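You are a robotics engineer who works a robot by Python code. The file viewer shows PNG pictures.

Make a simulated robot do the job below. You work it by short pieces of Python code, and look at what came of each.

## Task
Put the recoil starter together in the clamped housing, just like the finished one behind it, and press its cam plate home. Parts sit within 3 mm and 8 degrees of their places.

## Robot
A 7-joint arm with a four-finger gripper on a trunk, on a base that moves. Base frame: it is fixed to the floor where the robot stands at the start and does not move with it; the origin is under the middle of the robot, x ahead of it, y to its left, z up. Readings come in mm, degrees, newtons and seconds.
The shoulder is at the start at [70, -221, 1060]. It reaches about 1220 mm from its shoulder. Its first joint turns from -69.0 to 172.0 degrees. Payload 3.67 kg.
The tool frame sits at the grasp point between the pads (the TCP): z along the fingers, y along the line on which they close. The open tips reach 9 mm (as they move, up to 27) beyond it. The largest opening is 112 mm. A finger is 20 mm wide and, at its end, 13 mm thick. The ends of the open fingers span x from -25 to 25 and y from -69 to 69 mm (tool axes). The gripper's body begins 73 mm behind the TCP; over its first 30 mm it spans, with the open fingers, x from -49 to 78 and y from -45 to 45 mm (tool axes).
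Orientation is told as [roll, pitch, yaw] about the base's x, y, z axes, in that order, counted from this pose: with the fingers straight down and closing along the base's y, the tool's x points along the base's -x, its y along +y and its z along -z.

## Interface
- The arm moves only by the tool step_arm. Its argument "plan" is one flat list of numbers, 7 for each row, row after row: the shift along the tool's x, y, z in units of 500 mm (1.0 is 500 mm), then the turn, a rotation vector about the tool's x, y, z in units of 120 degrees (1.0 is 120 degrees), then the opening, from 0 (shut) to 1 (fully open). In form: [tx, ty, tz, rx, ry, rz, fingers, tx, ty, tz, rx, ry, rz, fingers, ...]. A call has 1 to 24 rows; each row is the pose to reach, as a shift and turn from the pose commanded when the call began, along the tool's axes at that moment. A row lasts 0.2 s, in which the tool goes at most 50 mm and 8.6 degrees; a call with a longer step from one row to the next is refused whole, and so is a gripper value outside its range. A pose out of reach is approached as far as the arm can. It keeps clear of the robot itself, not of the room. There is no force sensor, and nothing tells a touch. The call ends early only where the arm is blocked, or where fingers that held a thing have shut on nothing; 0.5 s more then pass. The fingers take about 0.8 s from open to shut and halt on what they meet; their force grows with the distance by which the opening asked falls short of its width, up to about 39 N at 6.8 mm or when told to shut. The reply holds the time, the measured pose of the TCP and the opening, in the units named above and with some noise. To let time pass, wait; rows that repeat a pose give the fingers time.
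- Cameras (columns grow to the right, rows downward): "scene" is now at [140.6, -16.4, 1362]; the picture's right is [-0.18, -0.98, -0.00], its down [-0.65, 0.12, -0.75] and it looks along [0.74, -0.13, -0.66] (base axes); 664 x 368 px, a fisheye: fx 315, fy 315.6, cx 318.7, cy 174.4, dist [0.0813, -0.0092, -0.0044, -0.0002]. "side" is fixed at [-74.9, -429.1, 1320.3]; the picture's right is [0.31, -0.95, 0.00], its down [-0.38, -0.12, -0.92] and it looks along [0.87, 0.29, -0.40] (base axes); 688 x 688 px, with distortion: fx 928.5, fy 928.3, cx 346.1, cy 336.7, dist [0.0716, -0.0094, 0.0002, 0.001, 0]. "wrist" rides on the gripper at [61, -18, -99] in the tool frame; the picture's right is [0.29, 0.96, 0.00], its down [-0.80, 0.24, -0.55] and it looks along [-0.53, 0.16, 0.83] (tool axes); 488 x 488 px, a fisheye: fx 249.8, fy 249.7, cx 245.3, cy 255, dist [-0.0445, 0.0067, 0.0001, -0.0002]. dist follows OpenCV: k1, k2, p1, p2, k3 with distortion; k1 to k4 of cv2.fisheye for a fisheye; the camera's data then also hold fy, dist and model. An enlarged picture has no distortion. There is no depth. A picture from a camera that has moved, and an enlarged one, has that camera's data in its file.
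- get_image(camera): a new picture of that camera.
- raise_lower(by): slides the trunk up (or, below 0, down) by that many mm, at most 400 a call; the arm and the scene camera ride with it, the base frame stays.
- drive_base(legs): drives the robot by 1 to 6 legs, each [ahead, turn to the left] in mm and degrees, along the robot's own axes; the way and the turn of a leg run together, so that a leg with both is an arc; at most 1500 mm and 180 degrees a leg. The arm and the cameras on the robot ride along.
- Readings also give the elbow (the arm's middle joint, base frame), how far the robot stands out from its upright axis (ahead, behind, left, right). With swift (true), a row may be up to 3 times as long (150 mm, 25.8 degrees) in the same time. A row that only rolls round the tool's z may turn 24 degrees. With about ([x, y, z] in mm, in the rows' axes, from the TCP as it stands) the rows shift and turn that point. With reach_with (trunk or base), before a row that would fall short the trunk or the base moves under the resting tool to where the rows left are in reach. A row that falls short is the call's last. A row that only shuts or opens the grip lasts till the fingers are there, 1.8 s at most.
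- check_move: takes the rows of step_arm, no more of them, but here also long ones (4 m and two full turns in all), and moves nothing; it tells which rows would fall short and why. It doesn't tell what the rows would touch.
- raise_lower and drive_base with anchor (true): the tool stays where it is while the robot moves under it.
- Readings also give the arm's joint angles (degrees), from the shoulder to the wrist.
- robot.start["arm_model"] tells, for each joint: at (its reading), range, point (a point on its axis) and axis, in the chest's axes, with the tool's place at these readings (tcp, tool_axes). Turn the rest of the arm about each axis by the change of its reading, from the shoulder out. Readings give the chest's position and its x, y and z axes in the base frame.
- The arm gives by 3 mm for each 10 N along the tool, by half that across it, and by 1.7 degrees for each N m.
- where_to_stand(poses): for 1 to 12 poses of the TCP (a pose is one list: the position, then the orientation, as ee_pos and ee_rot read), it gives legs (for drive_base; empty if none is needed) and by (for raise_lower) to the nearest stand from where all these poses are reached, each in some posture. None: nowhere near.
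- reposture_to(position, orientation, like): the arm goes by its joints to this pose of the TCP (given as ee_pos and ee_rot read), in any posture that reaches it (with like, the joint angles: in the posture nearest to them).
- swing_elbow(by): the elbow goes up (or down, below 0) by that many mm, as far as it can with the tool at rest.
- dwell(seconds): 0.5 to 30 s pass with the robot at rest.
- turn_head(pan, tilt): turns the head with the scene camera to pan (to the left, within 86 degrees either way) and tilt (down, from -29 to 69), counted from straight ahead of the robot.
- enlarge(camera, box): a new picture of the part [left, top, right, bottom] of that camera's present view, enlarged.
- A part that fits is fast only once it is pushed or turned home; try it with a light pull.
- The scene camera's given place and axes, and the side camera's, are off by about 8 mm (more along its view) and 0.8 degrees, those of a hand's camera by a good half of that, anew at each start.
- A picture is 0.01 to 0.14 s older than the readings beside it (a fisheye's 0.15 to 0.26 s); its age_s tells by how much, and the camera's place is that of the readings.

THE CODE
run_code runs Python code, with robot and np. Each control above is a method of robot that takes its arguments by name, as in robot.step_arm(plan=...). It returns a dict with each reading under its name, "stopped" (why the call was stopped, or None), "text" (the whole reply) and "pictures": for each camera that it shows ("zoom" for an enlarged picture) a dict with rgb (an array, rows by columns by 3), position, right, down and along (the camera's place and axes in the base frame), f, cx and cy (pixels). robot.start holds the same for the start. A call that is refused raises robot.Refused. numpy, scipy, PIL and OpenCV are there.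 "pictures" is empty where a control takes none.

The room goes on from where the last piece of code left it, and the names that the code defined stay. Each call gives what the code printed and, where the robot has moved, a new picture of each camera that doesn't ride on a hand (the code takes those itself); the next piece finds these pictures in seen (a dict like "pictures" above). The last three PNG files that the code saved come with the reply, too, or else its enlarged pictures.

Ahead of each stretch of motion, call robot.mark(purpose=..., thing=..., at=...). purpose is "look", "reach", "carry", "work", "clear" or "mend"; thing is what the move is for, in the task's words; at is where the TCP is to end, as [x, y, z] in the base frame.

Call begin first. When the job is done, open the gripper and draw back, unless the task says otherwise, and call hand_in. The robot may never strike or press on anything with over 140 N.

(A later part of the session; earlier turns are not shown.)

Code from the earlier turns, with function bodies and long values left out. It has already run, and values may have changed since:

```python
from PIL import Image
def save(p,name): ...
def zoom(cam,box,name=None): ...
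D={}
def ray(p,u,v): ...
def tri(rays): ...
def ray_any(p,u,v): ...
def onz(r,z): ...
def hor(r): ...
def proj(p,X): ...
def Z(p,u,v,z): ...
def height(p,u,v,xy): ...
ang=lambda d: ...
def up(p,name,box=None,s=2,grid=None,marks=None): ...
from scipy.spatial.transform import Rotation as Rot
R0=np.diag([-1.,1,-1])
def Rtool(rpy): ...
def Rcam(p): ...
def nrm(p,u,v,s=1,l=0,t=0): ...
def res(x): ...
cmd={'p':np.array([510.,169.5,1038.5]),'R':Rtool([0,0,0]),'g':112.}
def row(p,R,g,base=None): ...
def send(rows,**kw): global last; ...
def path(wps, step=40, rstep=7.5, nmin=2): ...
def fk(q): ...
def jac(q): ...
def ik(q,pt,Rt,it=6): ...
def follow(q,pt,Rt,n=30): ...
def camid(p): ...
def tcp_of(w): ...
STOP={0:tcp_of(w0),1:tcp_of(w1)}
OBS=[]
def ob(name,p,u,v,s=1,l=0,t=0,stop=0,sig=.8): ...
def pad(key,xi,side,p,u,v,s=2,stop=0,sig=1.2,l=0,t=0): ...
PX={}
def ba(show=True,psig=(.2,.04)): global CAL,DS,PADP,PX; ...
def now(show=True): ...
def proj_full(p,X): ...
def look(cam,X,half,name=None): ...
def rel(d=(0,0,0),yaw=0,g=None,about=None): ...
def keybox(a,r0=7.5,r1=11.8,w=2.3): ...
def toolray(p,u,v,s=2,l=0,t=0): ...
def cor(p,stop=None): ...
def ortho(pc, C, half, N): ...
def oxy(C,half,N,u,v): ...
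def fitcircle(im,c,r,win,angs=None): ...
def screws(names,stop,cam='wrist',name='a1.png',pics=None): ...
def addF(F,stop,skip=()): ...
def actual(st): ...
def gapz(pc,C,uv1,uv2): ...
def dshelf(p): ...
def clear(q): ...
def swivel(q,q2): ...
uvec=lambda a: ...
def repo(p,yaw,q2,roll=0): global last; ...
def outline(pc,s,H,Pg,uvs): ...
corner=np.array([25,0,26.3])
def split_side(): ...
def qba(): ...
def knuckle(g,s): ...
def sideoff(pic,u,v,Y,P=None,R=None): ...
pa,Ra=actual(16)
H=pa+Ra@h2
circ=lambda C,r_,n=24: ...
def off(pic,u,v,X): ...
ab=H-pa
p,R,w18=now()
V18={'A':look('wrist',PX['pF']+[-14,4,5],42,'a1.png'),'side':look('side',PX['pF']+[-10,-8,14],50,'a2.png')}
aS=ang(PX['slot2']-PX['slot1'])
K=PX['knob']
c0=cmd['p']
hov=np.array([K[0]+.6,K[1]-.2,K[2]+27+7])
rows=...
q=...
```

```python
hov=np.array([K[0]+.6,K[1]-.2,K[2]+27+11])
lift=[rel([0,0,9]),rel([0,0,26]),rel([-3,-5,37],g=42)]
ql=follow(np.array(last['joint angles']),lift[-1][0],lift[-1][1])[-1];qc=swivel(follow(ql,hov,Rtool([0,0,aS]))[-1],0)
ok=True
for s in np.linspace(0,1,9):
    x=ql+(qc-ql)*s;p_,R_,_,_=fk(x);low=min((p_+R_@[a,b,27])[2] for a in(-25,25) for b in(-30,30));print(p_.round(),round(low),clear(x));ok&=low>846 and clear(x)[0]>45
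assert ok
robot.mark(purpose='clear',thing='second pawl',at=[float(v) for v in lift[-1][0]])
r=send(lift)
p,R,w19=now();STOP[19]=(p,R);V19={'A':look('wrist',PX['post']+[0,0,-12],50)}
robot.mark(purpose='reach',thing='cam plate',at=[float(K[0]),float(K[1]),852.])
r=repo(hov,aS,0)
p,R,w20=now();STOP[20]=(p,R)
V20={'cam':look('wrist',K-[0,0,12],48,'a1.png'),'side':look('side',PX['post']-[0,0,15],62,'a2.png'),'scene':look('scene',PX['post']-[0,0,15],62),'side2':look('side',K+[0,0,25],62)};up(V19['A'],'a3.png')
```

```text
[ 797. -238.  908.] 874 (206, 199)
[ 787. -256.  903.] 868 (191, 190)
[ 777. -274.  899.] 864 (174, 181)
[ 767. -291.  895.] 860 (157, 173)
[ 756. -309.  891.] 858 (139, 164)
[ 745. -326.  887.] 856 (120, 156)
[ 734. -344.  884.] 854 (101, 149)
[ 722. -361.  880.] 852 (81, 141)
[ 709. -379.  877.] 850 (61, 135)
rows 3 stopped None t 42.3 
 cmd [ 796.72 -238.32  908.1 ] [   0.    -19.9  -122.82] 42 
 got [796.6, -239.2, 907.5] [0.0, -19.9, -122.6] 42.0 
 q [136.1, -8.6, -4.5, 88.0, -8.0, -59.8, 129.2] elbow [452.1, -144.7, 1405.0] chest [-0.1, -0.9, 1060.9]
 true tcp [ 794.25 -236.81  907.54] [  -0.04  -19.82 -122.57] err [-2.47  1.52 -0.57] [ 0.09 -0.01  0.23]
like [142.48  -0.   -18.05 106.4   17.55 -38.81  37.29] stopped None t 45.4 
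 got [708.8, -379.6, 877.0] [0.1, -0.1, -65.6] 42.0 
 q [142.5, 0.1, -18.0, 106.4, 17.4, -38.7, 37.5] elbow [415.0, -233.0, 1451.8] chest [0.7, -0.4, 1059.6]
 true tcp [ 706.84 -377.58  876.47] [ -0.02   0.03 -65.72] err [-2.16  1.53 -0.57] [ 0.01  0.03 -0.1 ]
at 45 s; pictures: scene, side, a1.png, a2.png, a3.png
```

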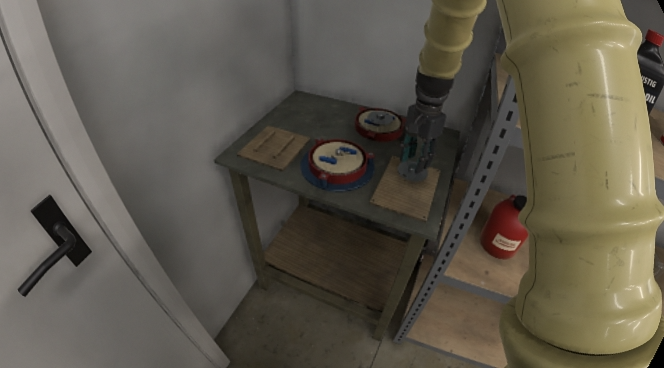

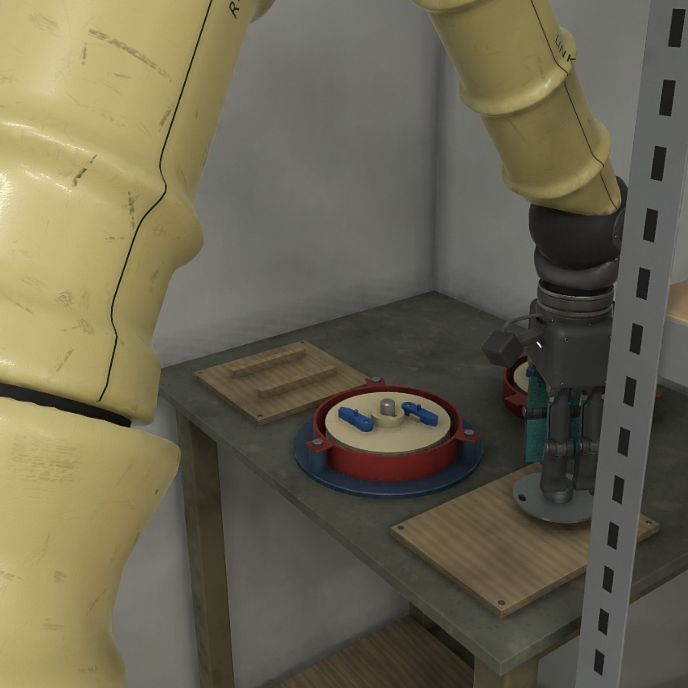

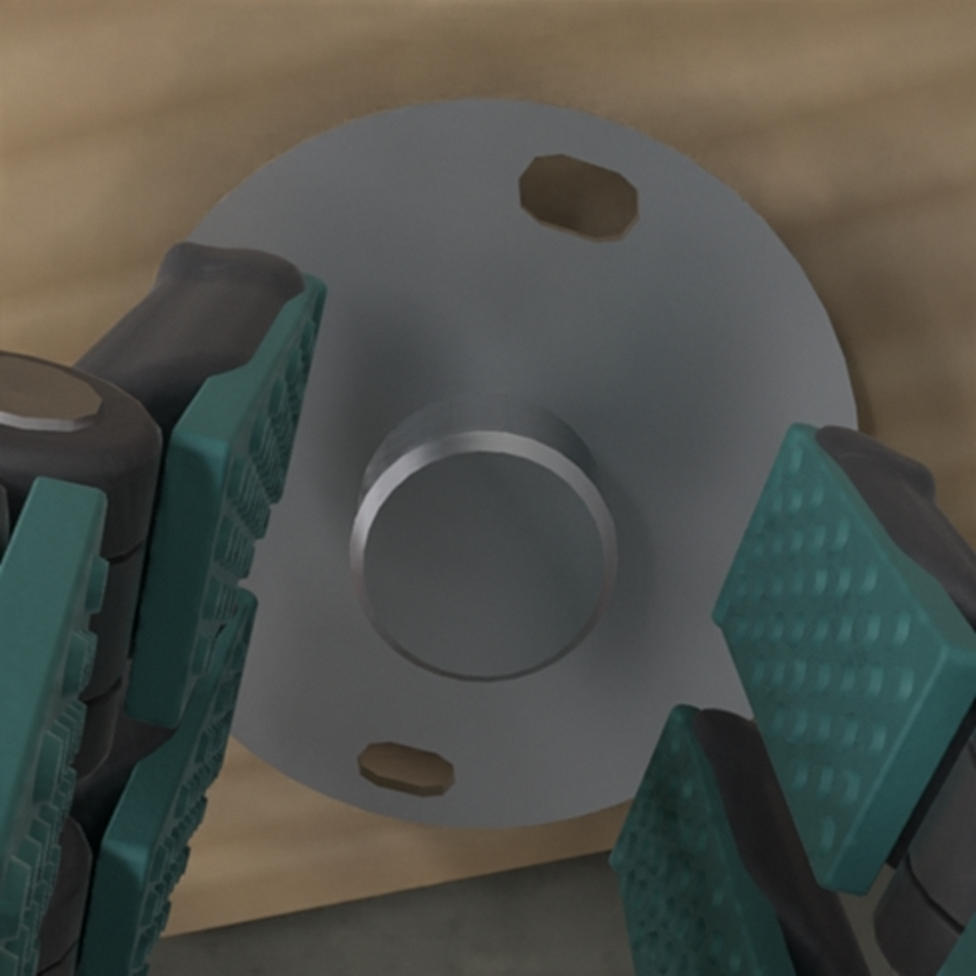

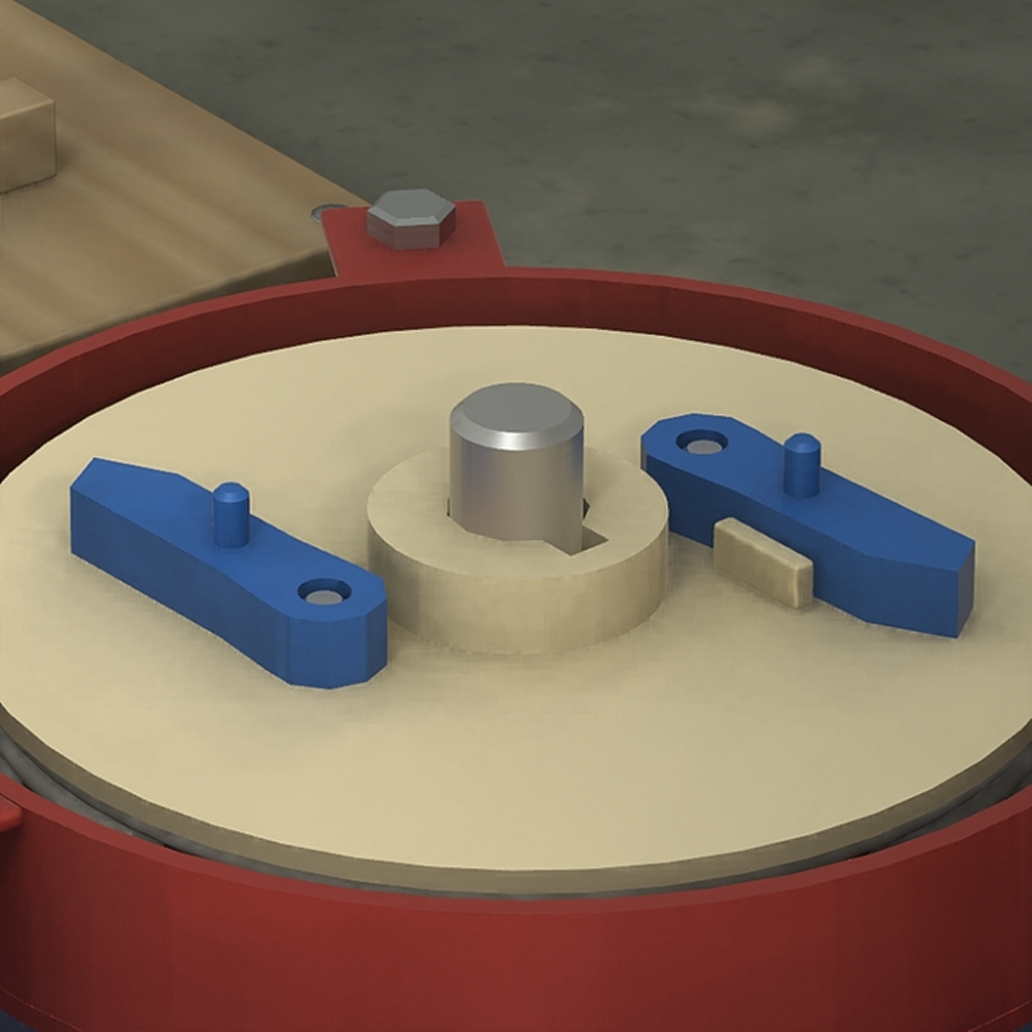

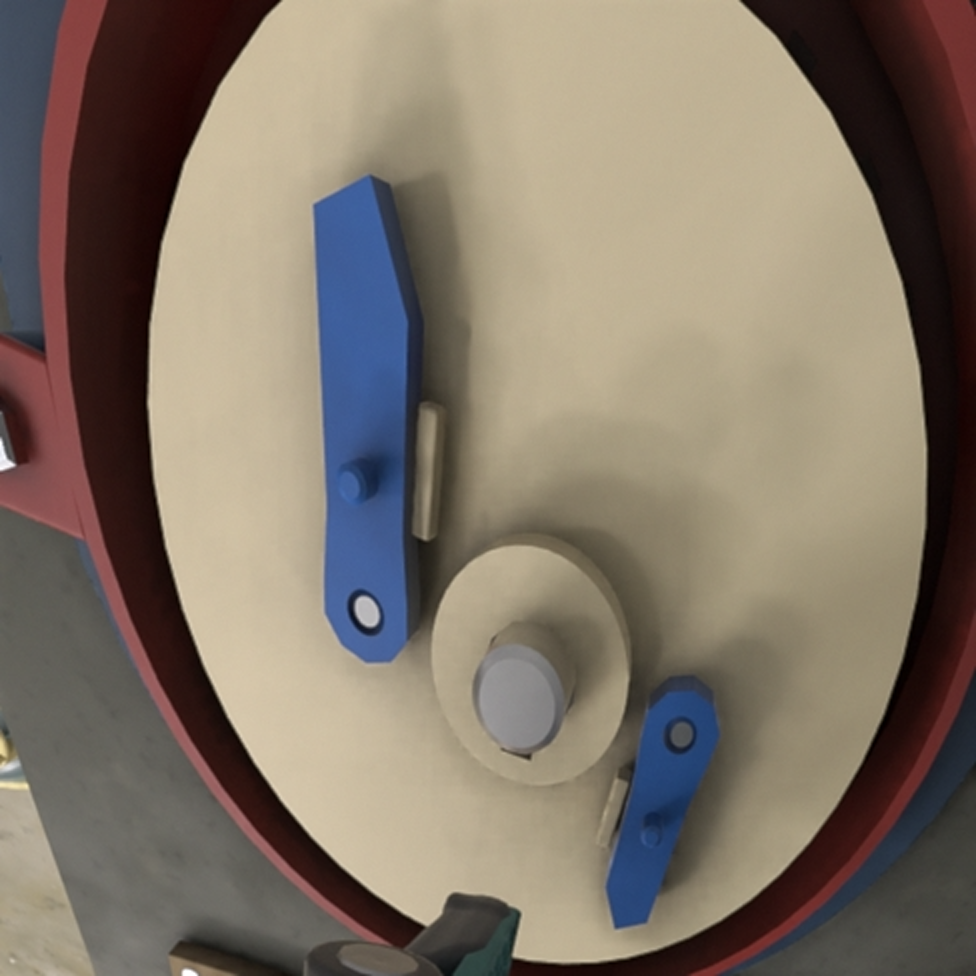

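```python
for n,a,b,c in [('gN',(231,487),(38,233),(352,487)),('gF',(802,438),(563,740),(651,838)),('pN2',(324,598),(92,408),(367,610)),('pF2',(702,447),(606,593),(680,734))]:
    ob(n,V20['side'],*a,1.5);ob(n,V18['A'],*b,2,stop=18);ob(n,V19['A'],*c,2,stop=19)
ob('post',V18['A'],338,569,2,stop=18);ob('post',V19['A'],517,703,2,stop=19)
ob('tN',V20['side'],94,458,1.5);ob('tN',V19['A'],370,176,2,stop=19);ob('tF',V20['side'],959,570,1.5);ob('tF',V19['A'],615,928,2,stop=19);ob('tF',V18['A'],511,853,2,stop=18)
ob('slot1',V20['cam'],579,198.5,2,stop=20);ob('slot2',V20['cam'],406.5,769,2,stop=20);ob('knob',V20['cam'],483,570,2,stop=20,sig=1.5)
F20=screws(['s1'],20,name='a1.png');addF(F20,20)
qba();pa,Ra=actual(20);print(pa,pa-cmd['p'])
for n in ['gN','gF','pN2','pF2']: d=PX[n]-PX['post'];print(n,PX[n],np.linalg.norm(d[:2]).round(2),ang(d).round(2))
print('pawl dirs',ang(PX['tN']-PX['pN2'])+1.15,ang(PX['tF']-PX['pF2'])+1.15,'post',PX['post'])
print('knob',PX['knob'],PX['slot1'],PX['slot2'],ang(PX['slot2']-PX['slot1']),'move',(PX['slot1']+PX['slot2'])/2-pa)
pc=cor(V20['cam'],20);C=(PX['slot1']+PX['slot2'])/2;im=ortho(pc,C,50,700);Image.fromarray(im).save('a1.png')
up(V20['side2'],'a2.png',s=1.5,marks=proj(cor(V20['side2']),[pa+Ra@knuckle(42,-1),pa+Ra@knuckle(42,1)]))
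```

```text
s1 offset [-1.36  4.89  0.  ] r 7.57
['rms 0.6720643411207193', "wrist mount [ 54.74 -16.67 -97.95] hw 9.886914862960014 {'0'", '  outlier Tb- wrist 0 [0.08 2.63]', '  outlier slot2 scene 0 [-2.71  0.72]', '  outlier s1 wrist 20 [-5.93  0.44]']
[ 708.24 -378.47  873.2 ] [-0.75  0.64 -3.83]
gN [ 775.69 -157.71  848.12] 34.54 117.27
gF [ 807.23 -219.49  847.96] 34.83 -63.18
pN2 [ 766.52 -171.81  840.15] 30.0 146.41
pF2 [ 815.77 -205.21  840.44] 29.51 -34.7
pawl dirs 57.23012347637843 -121.08232233104103 post [ 791.52 -188.41  855.39]
knob [ 707.93 -378.37  838.98] [ 693.87 -347.3   824.39] [ 722.06 -409.48  824.38] -65.61506255412961 move [ -0.27   0.08 -48.82]
at 45 s; pictures: a1.png, a2.png
```

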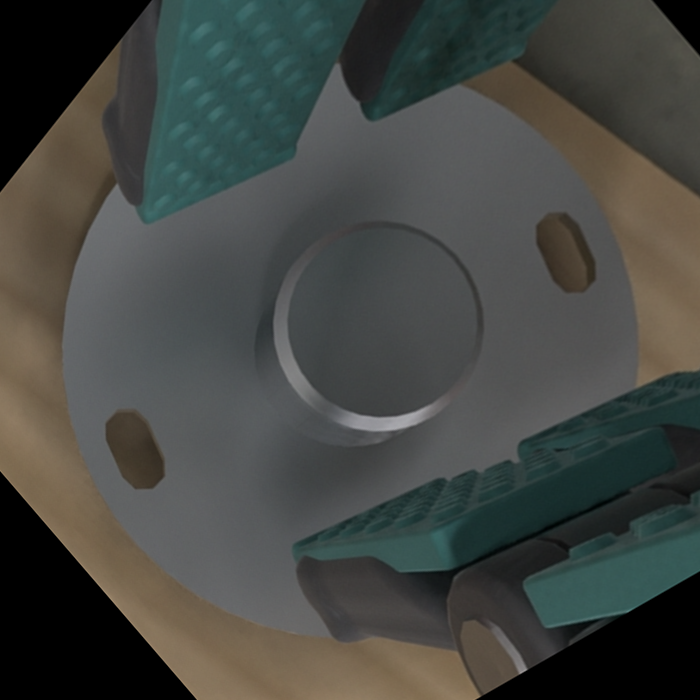

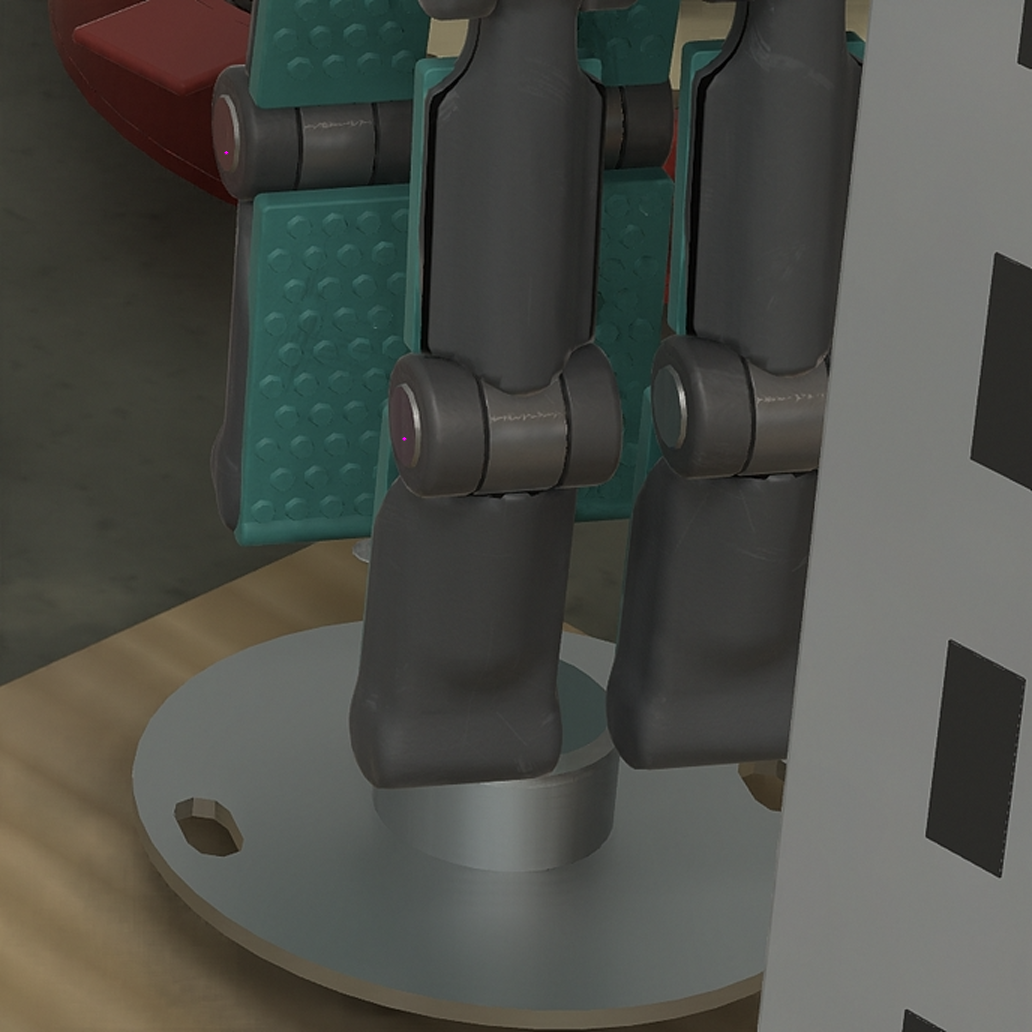

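```python
OBS[:]=[o for o in OBS if not(o[0]=='s1' and o[4]==20)]
qba();pa,Ra=actual(20);print(pa,pa-cmd['p'])
for n in ['gN','gF','pN2','pF2']: d=PX[n]-PX['post'];print(n,PX[n],np.linalg.norm(d[:2]).round(2),ang(d).round(2))
print('pawl dirs',ang(PX['tN']-PX['pN2'])+1.15,ang(PX['tF']-PX['pF2'])+1.15,'post',PX['post'])
print('knob',PX['knob'],PX['slot1'],PX['slot2'],ang(PX['slot2']-PX['slot1']),np.linalg.norm(PX['slot2']-PX['slot1']),'move',(PX['slot1']+PX['slot2'])/2-pa)
print(off(V20['side2'],403,424,pa+Ra@knuckle(42,-1)),off(V20['side2'],223,134,pa+Ra@knuckle(42,1)))
# finished starter: peg tops above plate, knob above pulley face
pc=cor(D['ref2']);print('ref',PX['rknob'],PX['rpeg1'],PX['rpeg2'])
```

```text
['rms 0.5758365139463391', "wrist mount [ 54.6  -16.67 -98.01] hw 9.885454739855765 {'0'"]
[ 707.74 -377.87  876.43] [-1.26  1.24 -0.6 ]
gN [ 775.69 -157.74  848.  ] 34.54 117.28
gF [ 807.25 -219.49  847.83] 34.81 -63.15
pN2 [ 766.54 -171.83  840.03] 30.0 146.4
pF2 [ 815.79 -205.21  840.32] 29.5 -34.66
pawl dirs 57.24966971621421 -121.06065547803136 post [ 791.53 -188.43  855.28]
knob [ 708.11 -378.59  838.84] [ 693.9  -347.2   824.25] [ 722.37 -410.03  824.23] -65.62815554353998 68.97838770281462 move [  0.4   -0.75 -52.19]
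(np.float64(0.52), np.float64(-1.22)) (np.float64(0.1), np.float64(-0.8))
ref [ 962.82 -368.3   853.19] [ 948.61 -337.26  841.25] [ 975.55 -400.03  842.  ]
at 45 s; pictures: none, as the robot has not moved
```

```python
r=send([rel([.3,-.5,-9],g=39),rel([.3,-.5,-19],g=36),rel([.3,-.5,-23.8],g=36),rel([.3,-.5,-23.8],g=17)])
p,R,w21=now();STOP[21]=(p,R)
V21={'cam':look('wrist',K-[0,0,12],48,'a1.png'),'side2':look('side',K+[0,0,15],62,'a2.png')}
```

```text
rows 4 stopped None t 46.8 
 cmd [ 709.3  -379.61  853.23] [  0.     0.   -65.62] 17 
 got [708.4, -380.1, 854.7] [0.1, -0.1, -65.6] 25.8 
 q [140.7, 0.7, -17.5, 106.4, 17.7, -36.8, 37.2] elbow [427.4, -240.7, 1435.6] chest [0.6, -0.4, 1059.7]
 true tcp [ 708.28 -378.9   853.34] [ -0.04   0.04 -65.63] err [-1.02  0.71  0.11] [ 0.02  0.05 -0.01]
at 47 s; pictures: scene, side, a1.png, a2.png
```

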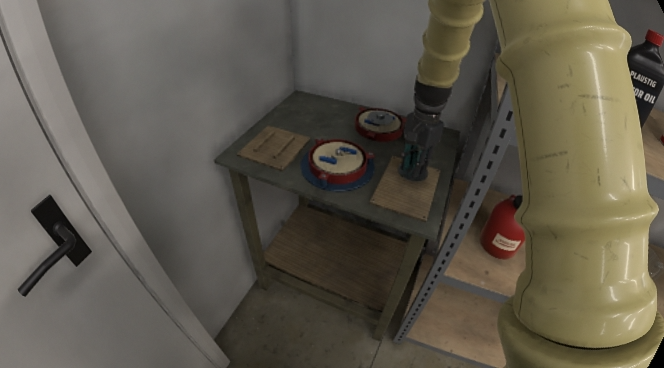

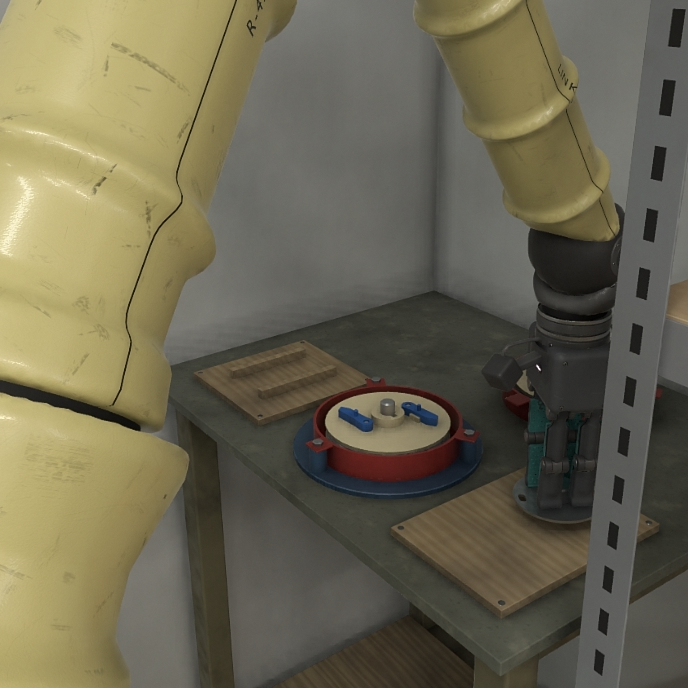

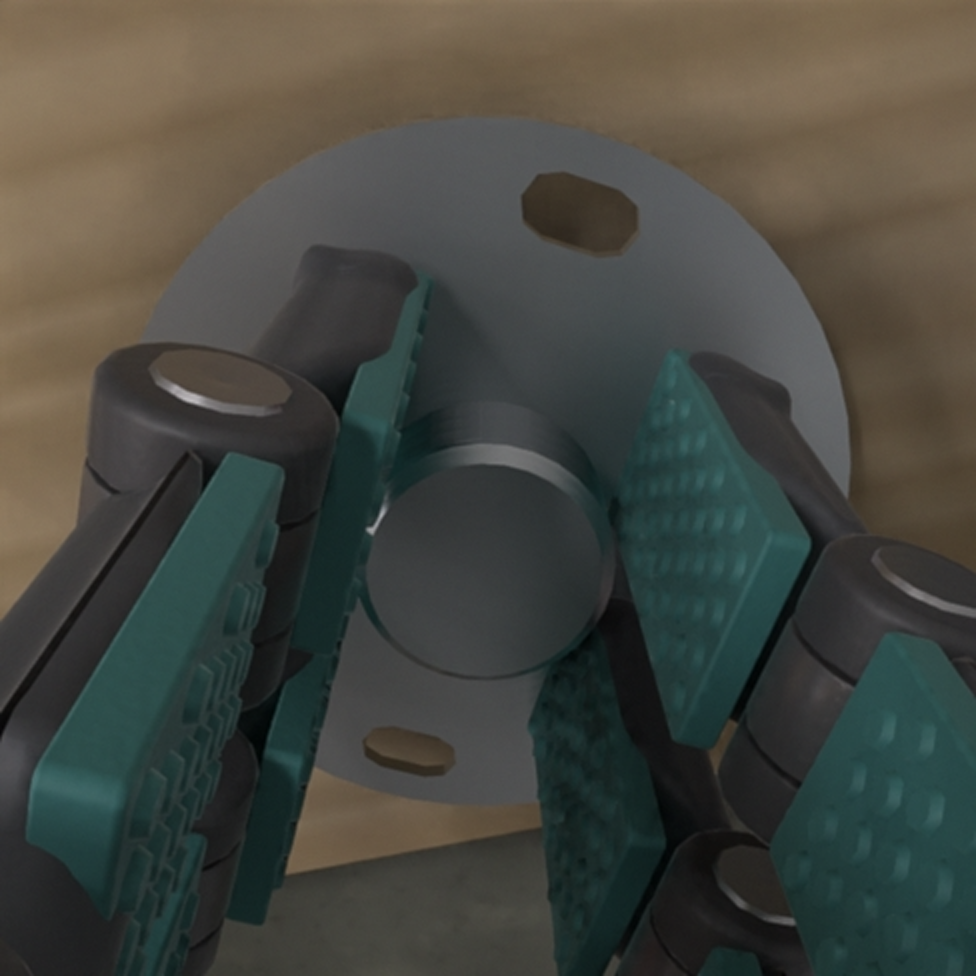

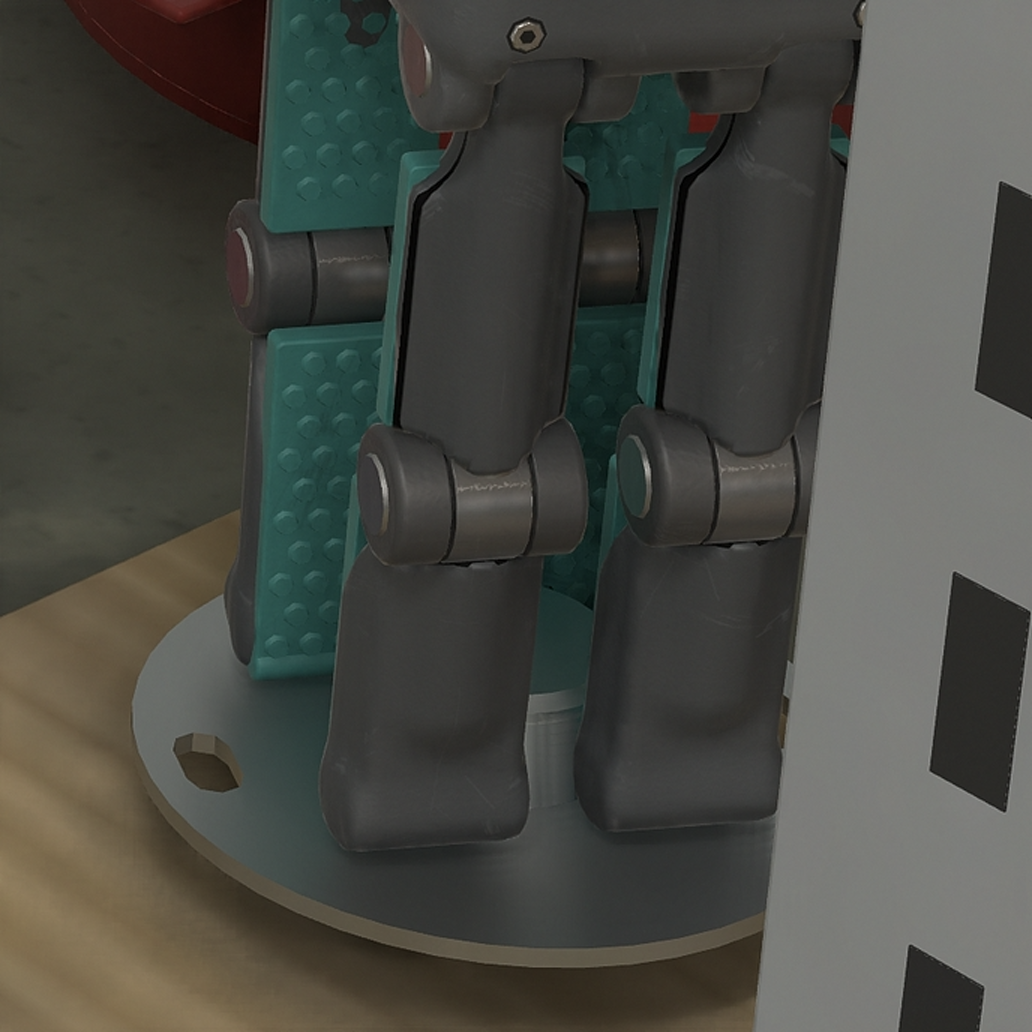

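```python
def plate_in_hand(pic,a,b):
    for zt in np.arange(24,34,.02):
        A=onz(toolray(pic,*a),zt);B=onz(toolray(pic,*b),zt)
        if np.linalg.norm(A-B)>=68.9: return A,B
A,B=plate_in_hand(V21['cam'],(580,215.5),(409,752));cT=(A+B)/2;print(A,B,cT,ang(A-B))
yawC=-62.9+ang(A-B);RC=Rtool([0,0,yawC]);tgt=PX['post']+[0,0,4+2.5]-RC@cT+[.7,-.4,0];print(yawC,tgt)
g=17;c0=cmd['p']
rows=path([(c0+[0,0,12],cmd['R'],g),(c0+[0,0,26],cmd['R'],g),(c0+[16,36,52],[0,0,-65],g),([*(tgt[:2]+[-7,-16]),906],RC,g),(tgt+[0,0,1.2],RC,g)],step=32)+[(tgt,RC,g)]
q=np.array(last['joint angles'])
for p_,R_,g_ in rows:
    q=ik(q,p_,R_);print(p_.round(1),q.round(),clear(q))
assert q[1]>-20
robot.mark(purpose='carry',thing='cam plate',at=[float(v) for v in tgt])
r=send(rows)
p,R,w22=now();STOP[22]=(p,R)
V22={'cam':look('wrist',PX['post']+[0,0,8],48,'a1.png'),'side':look('side',PX['post'],55,'a2.png'),'scene':look('scene',PX['post'],55)}
F22=screws(['s1','pscrew','bolt1'],22,name='a3.png')
```

```text
[34.31 -0.16 29.16] [-34.59  -0.39  29.16] [-0.14 -0.27 29.16] 0.19046430204746054
-62.70953569795254 [ 792.41 -188.58  890.94]
[ 709.3 -379.6  861.6] [141.   1. -18. 106.  18. -37.  37.] (60, 127)
[ 709.6 -378.9  882.9] [143.  -0. -18. 106.  17. -39.  37.] (61, 137)
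[ 720.6 -354.3  902.9] [144.  -2. -17. 105.  18. -42.  39.] (82, 158)
[ 732.6 -326.9  905.4] [144.  -4. -16. 104.  18. -43.  41.] (107, 173)
[ 745.1 -298.1  905.7] [143.  -6. -14. 103.  19. -43.  42.] (132, 187)
[ 758.  -268.1  905.9] [142.  -8. -13. 101.  20. -44.  44.] (157, 203)
[ 770.7 -238.6  906. ] [142. -10. -11.  99.  21. -45.  46.] (182, 219)
[ 782.4 -211.5  906. ] [141. -12. -10.  98.  21. -47.  47.] (204, 233)
[ 789.9 -194.4  898.9] [140. -13.  -9.  96.  22. -47.  48.] (218, 240)
[ 792.4 -188.6  892.1] [139. -13.  -9.  96.  22. -46.  49.] (223, 242)
[ 792.4 -188.6  890.9] [139. -13.  -9.  96.  22. -46.  49.] (223, 242)
rows 11 stopped None t 49.4 
 cmd [ 792.41 -188.58  890.94] [  0.     0.   -62.71] 17 
 got [792.7, -188.1, 890.9] [-0.1, 0.1, -62.5] 25.8 
 q [139.1, -12.7, -9.0, 95.7, 21.7, -46.5, 48.7] elbow [427.5, -114.4, 1421.4] chest [0.9, -0.4, 1059.6]
 true tcp [ 791.99 -189.32  890.28] [ -0.22   0.23 -62.64] err [-0.41 -0.74 -0.66] [0.1  0.31 0.07]
s1 offset [ 1.35 -0.73  0.  ] r 3.15
pscrew offset [ 0.7  -1.26  0.  ] r 3.15
bolt1 offset [ 1.04 -1.09  0.  ] r 5.38
at 49 s; pictures: scene, side, a1.png, a2.png, a3.png
```

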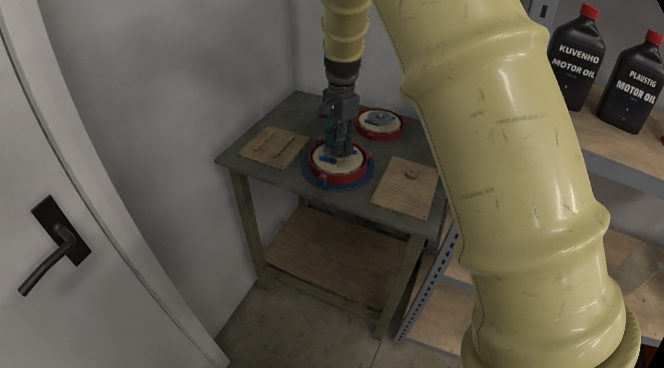

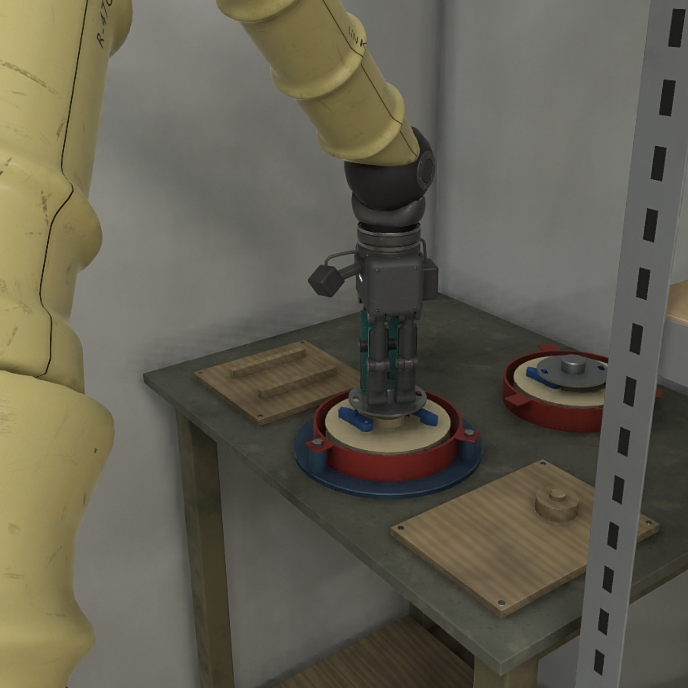

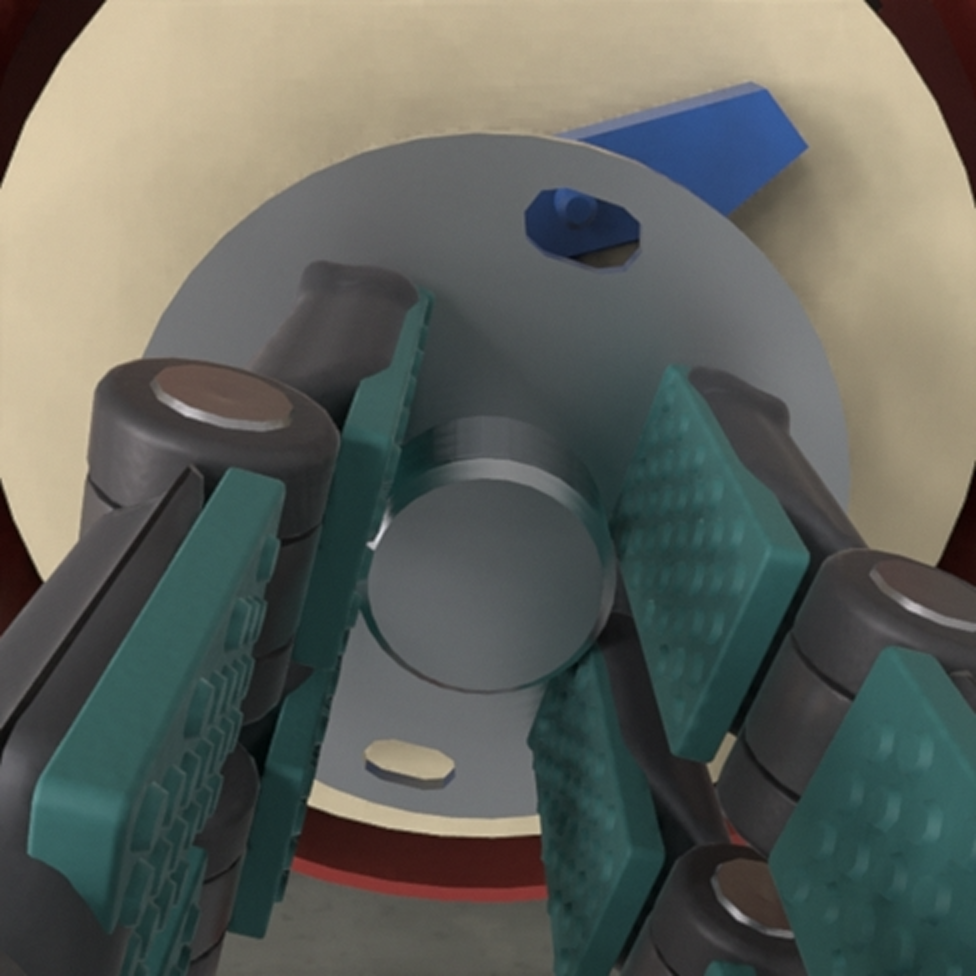

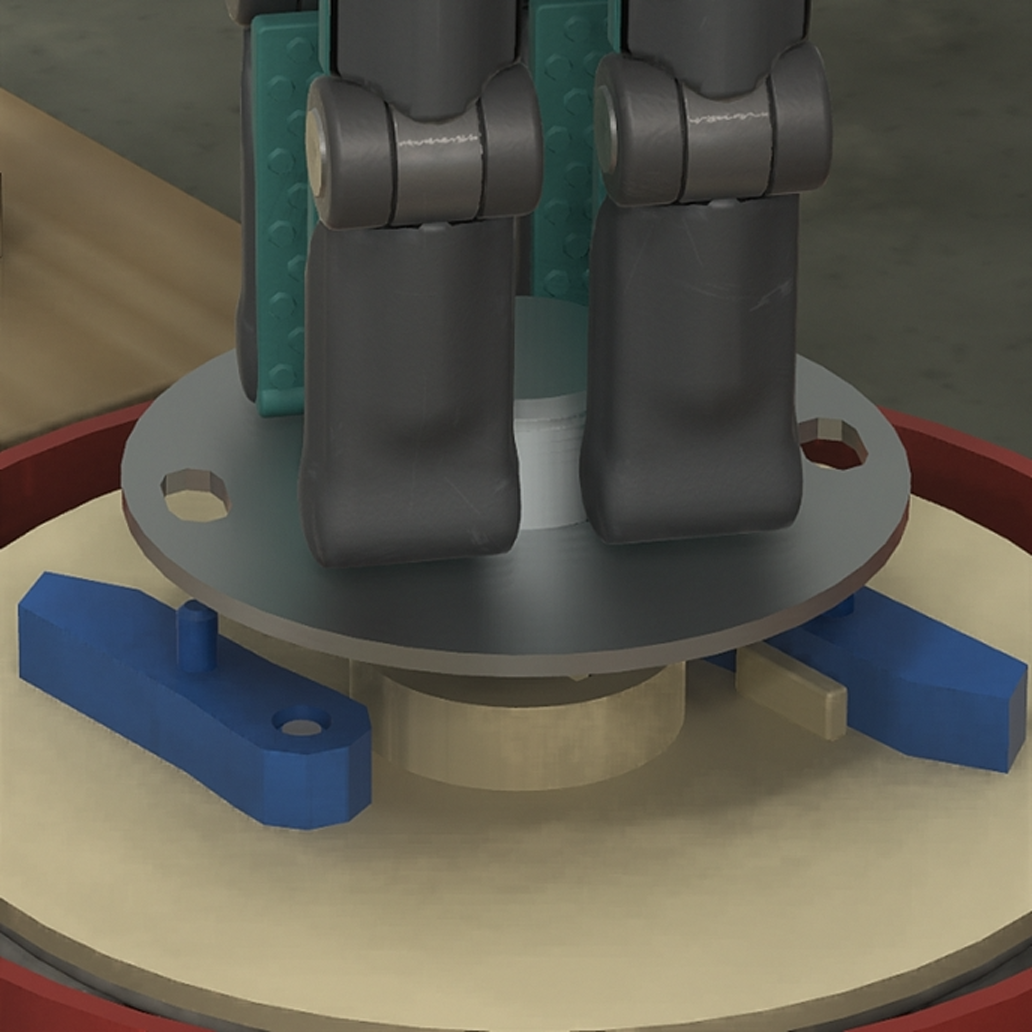

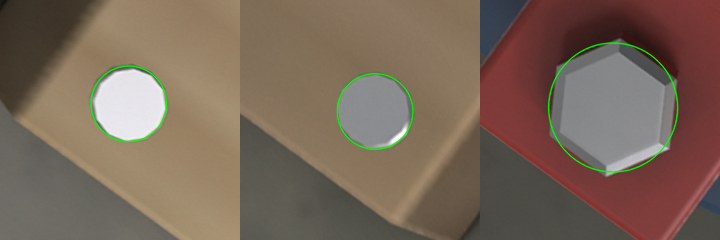

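```python
addF(F22,22);ob('gN',V22['cam'],577,210,2,stop=22);ob('tN',V22['cam'],808,147,2,stop=22)
qba();pa,Ra=actual(22);print(pa,pa-cmd['p'],Rot.from_matrix(Ra@R0.T).as_euler('xyz',degrees=True))
A,B=plate_in_hand(V22['cam'],(583,230),(409,764));cT=(A+B)/2;print(A,B,cT)
Cw=pa+Ra@cT;print('centre',Cw,'post',PX['post'],'move',PX['post']-Cw,'slots',ang(Ra@(B-A)),'pegs',ang(PX['gF']-PX['gN']))
print('side right,up',off(V22['side'],195,494,pa+Ra@A),off(V22['side'],831,443,pa+Ra@B))
# finished starter: plate top above pulley face, peg above plate
pc=cor(D['ref2'])
def zat(pc,C,uv,Rr):
    o,d=ray(pc,*uv);b=(o-C)[:2]@d[:2];a=d[:2]@d[:2];c=(o-C)[:2]@(o-C)[:2]-Rr**2;return (o+(-b-np.sqrt(b*b-a*c))/a*d)[2]
Cr=(PX['rpeg1']+PX['rpeg2'])/2
zp=zat(pc,Cr,(480,432),42);zb=zat(pc,Cr,(480,447),42);zf=zat(pc,Cr,(540,609),67.75);print('ref plate top-face',zp-zf,'bottom-face',zb-zf,'peg top-plate',height(pc,212,293,PX['rpeg1'])-height(pc,212,313,PX['rpeg1']))
```

```text
['rms 0.5692001368563422', "wrist mount [ 54.61 -16.67 -98.03] hw 9.88866197199244 {'0':"]
[ 791.13 -188.46  890.72] [-1.28  0.12 -0.22] [ -0.24   0.25 -62.66]
[34.53  0.13 29.26] [-34.37  -0.49  29.26] [ 0.08 -0.18 29.26]
centre [ 790.77 -188.41  861.46] post [ 791.59 -188.49  855.24] move [ 0.82 -0.07 -6.22] slots -63.18330419388314 pegs -62.93537101352902
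side right,up (np.float64(0.02), np.float64(-0.16)) (np.float64(-0.02), np.float64(-0.14))
ref plate top-face 12.954632760380036 bottom-face 10.736069687873737 peg top-plate 3.024159742145912
at 49 s; pictures: none, as the robot has not moved
```

```python
r=send([rel([.75,-.07,-dz],.2) for dz in [2,4,6.5,10,13,16.4]])
p,R,w23=now();STOP[23]=(p,R)
V23={'cam':look('wrist',PX['post']+[0,0,-8],48,'a1.png'),'side':look('side',PX['post'],55,'a2.png')}
```

```text
rows 6 stopped None t 50.9 
 cmd [ 793.16 -188.65  874.54] [  0.     0.   -62.51] 17 
 got [792.2, -189.3, 875.7] [0.1, -0.1, -62.5] 25.8 
 q [138.0, -12.6, -8.8, 96.0, 21.9, -44.8, 48.5] elbow [436.2, -114.2, 1412.5] chest [0.7, -0.3, 1059.7]
 true tcp [ 789.94 -188.71  874.56] [  0.07   0.05 -62.7 ] err [-3.22 -0.06  0.03] [ 0.08 -0.04 -0.19]
at 51 s; pictures: scene, side, a1.png, a2.png
```

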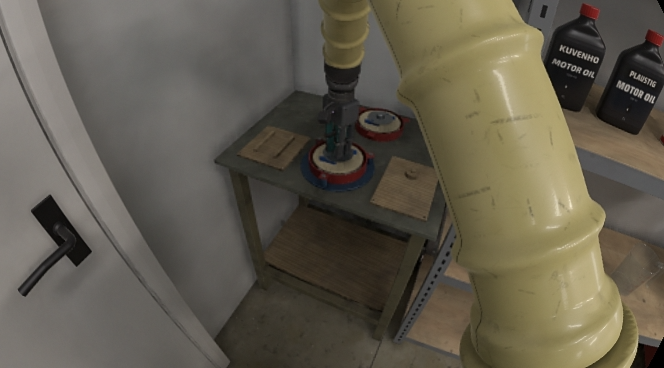

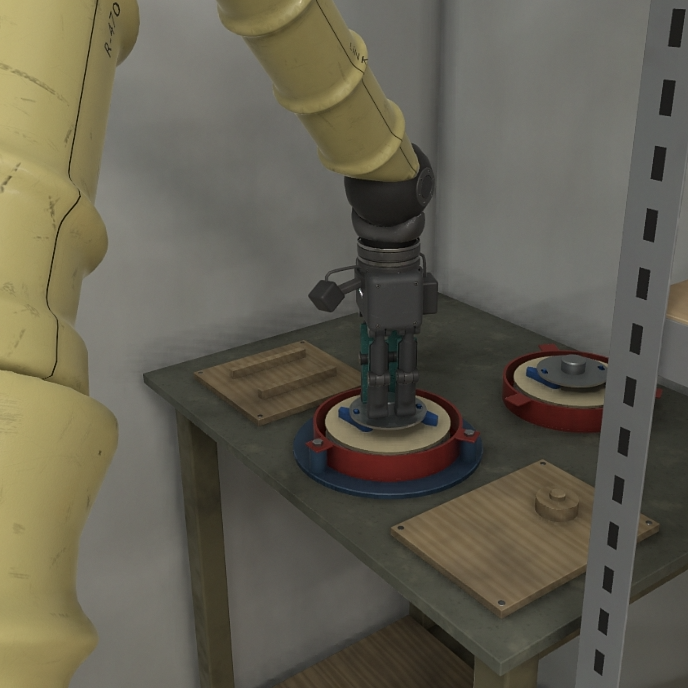

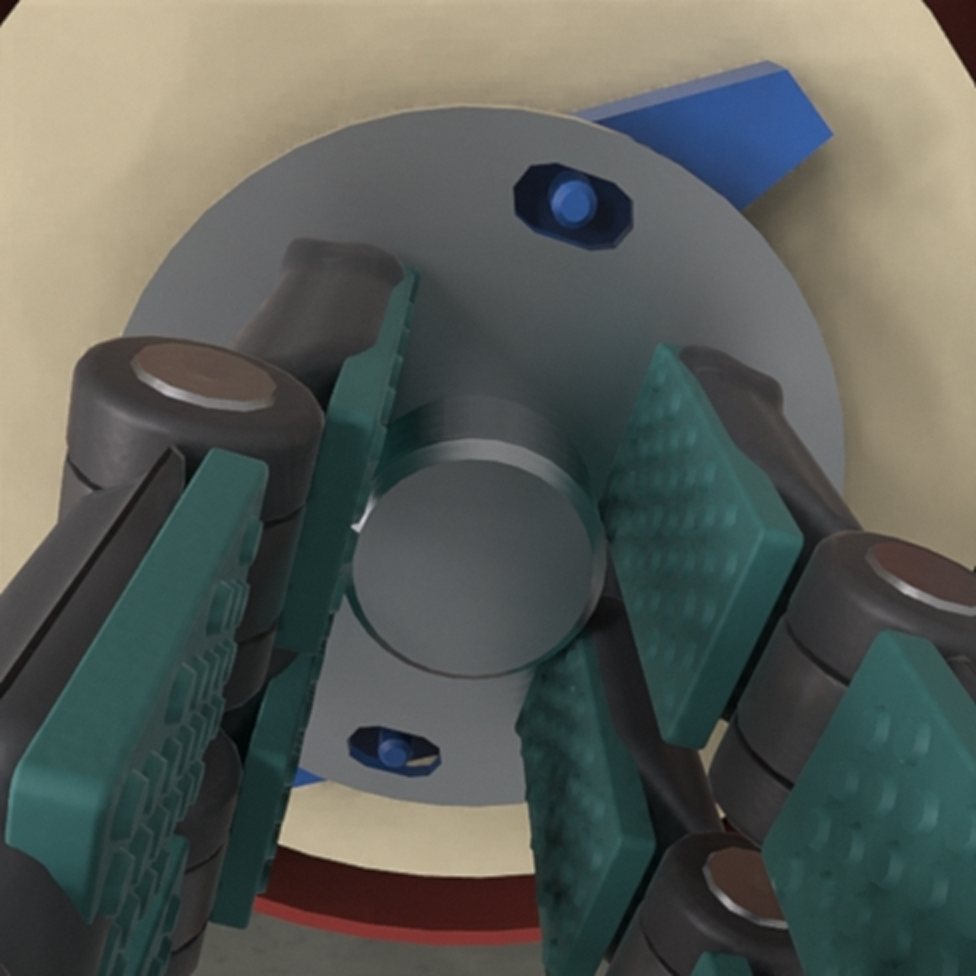

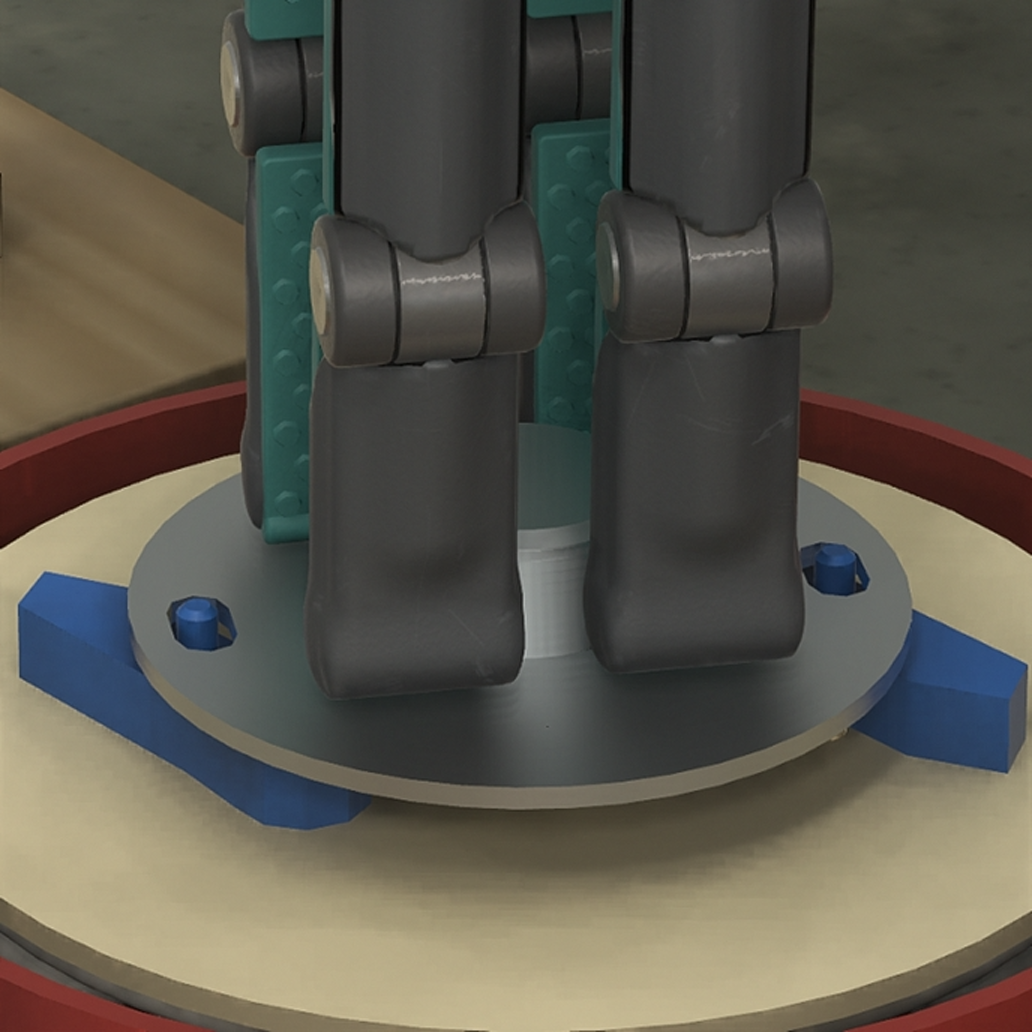

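```python
robot.mark(purpose='work',thing='cam plate',at=[791.8,-188.5,874.3])
r=send([rel([-.2,0,-dz]) for dz in [3,7,11,13.5]])
p,R,w24=now();STOP[24]=(p,R)
V24={'cam':look('wrist',PX['post']+[0,0,-8],48,'a1.png'),'side':look('side',PX['post'],55,'a2.png')}
```

```text
rows 4 stopped None t 52.1 
 cmd [ 792.96 -188.65  861.04] [  0.     0.   -62.51] 17 
 got [792.5, -188.6, 874.1] [0.2, -0.3, -62.5] 25.8 
 q [137.7, -12.6, -8.8, 95.9, 21.8, -44.4, 48.4] elbow [438.0, -112.1, 1412.4] chest [-1.4, 0.6, 1060.0]
 true tcp [ 791.25 -188.11  872.97] [  0.09  -0.41 -62.31] err [-1.71  0.54 11.93] [-0.33 -0.27  0.2 ]
at 52 s; pictures: scene, side, a1.png, a2.png
```

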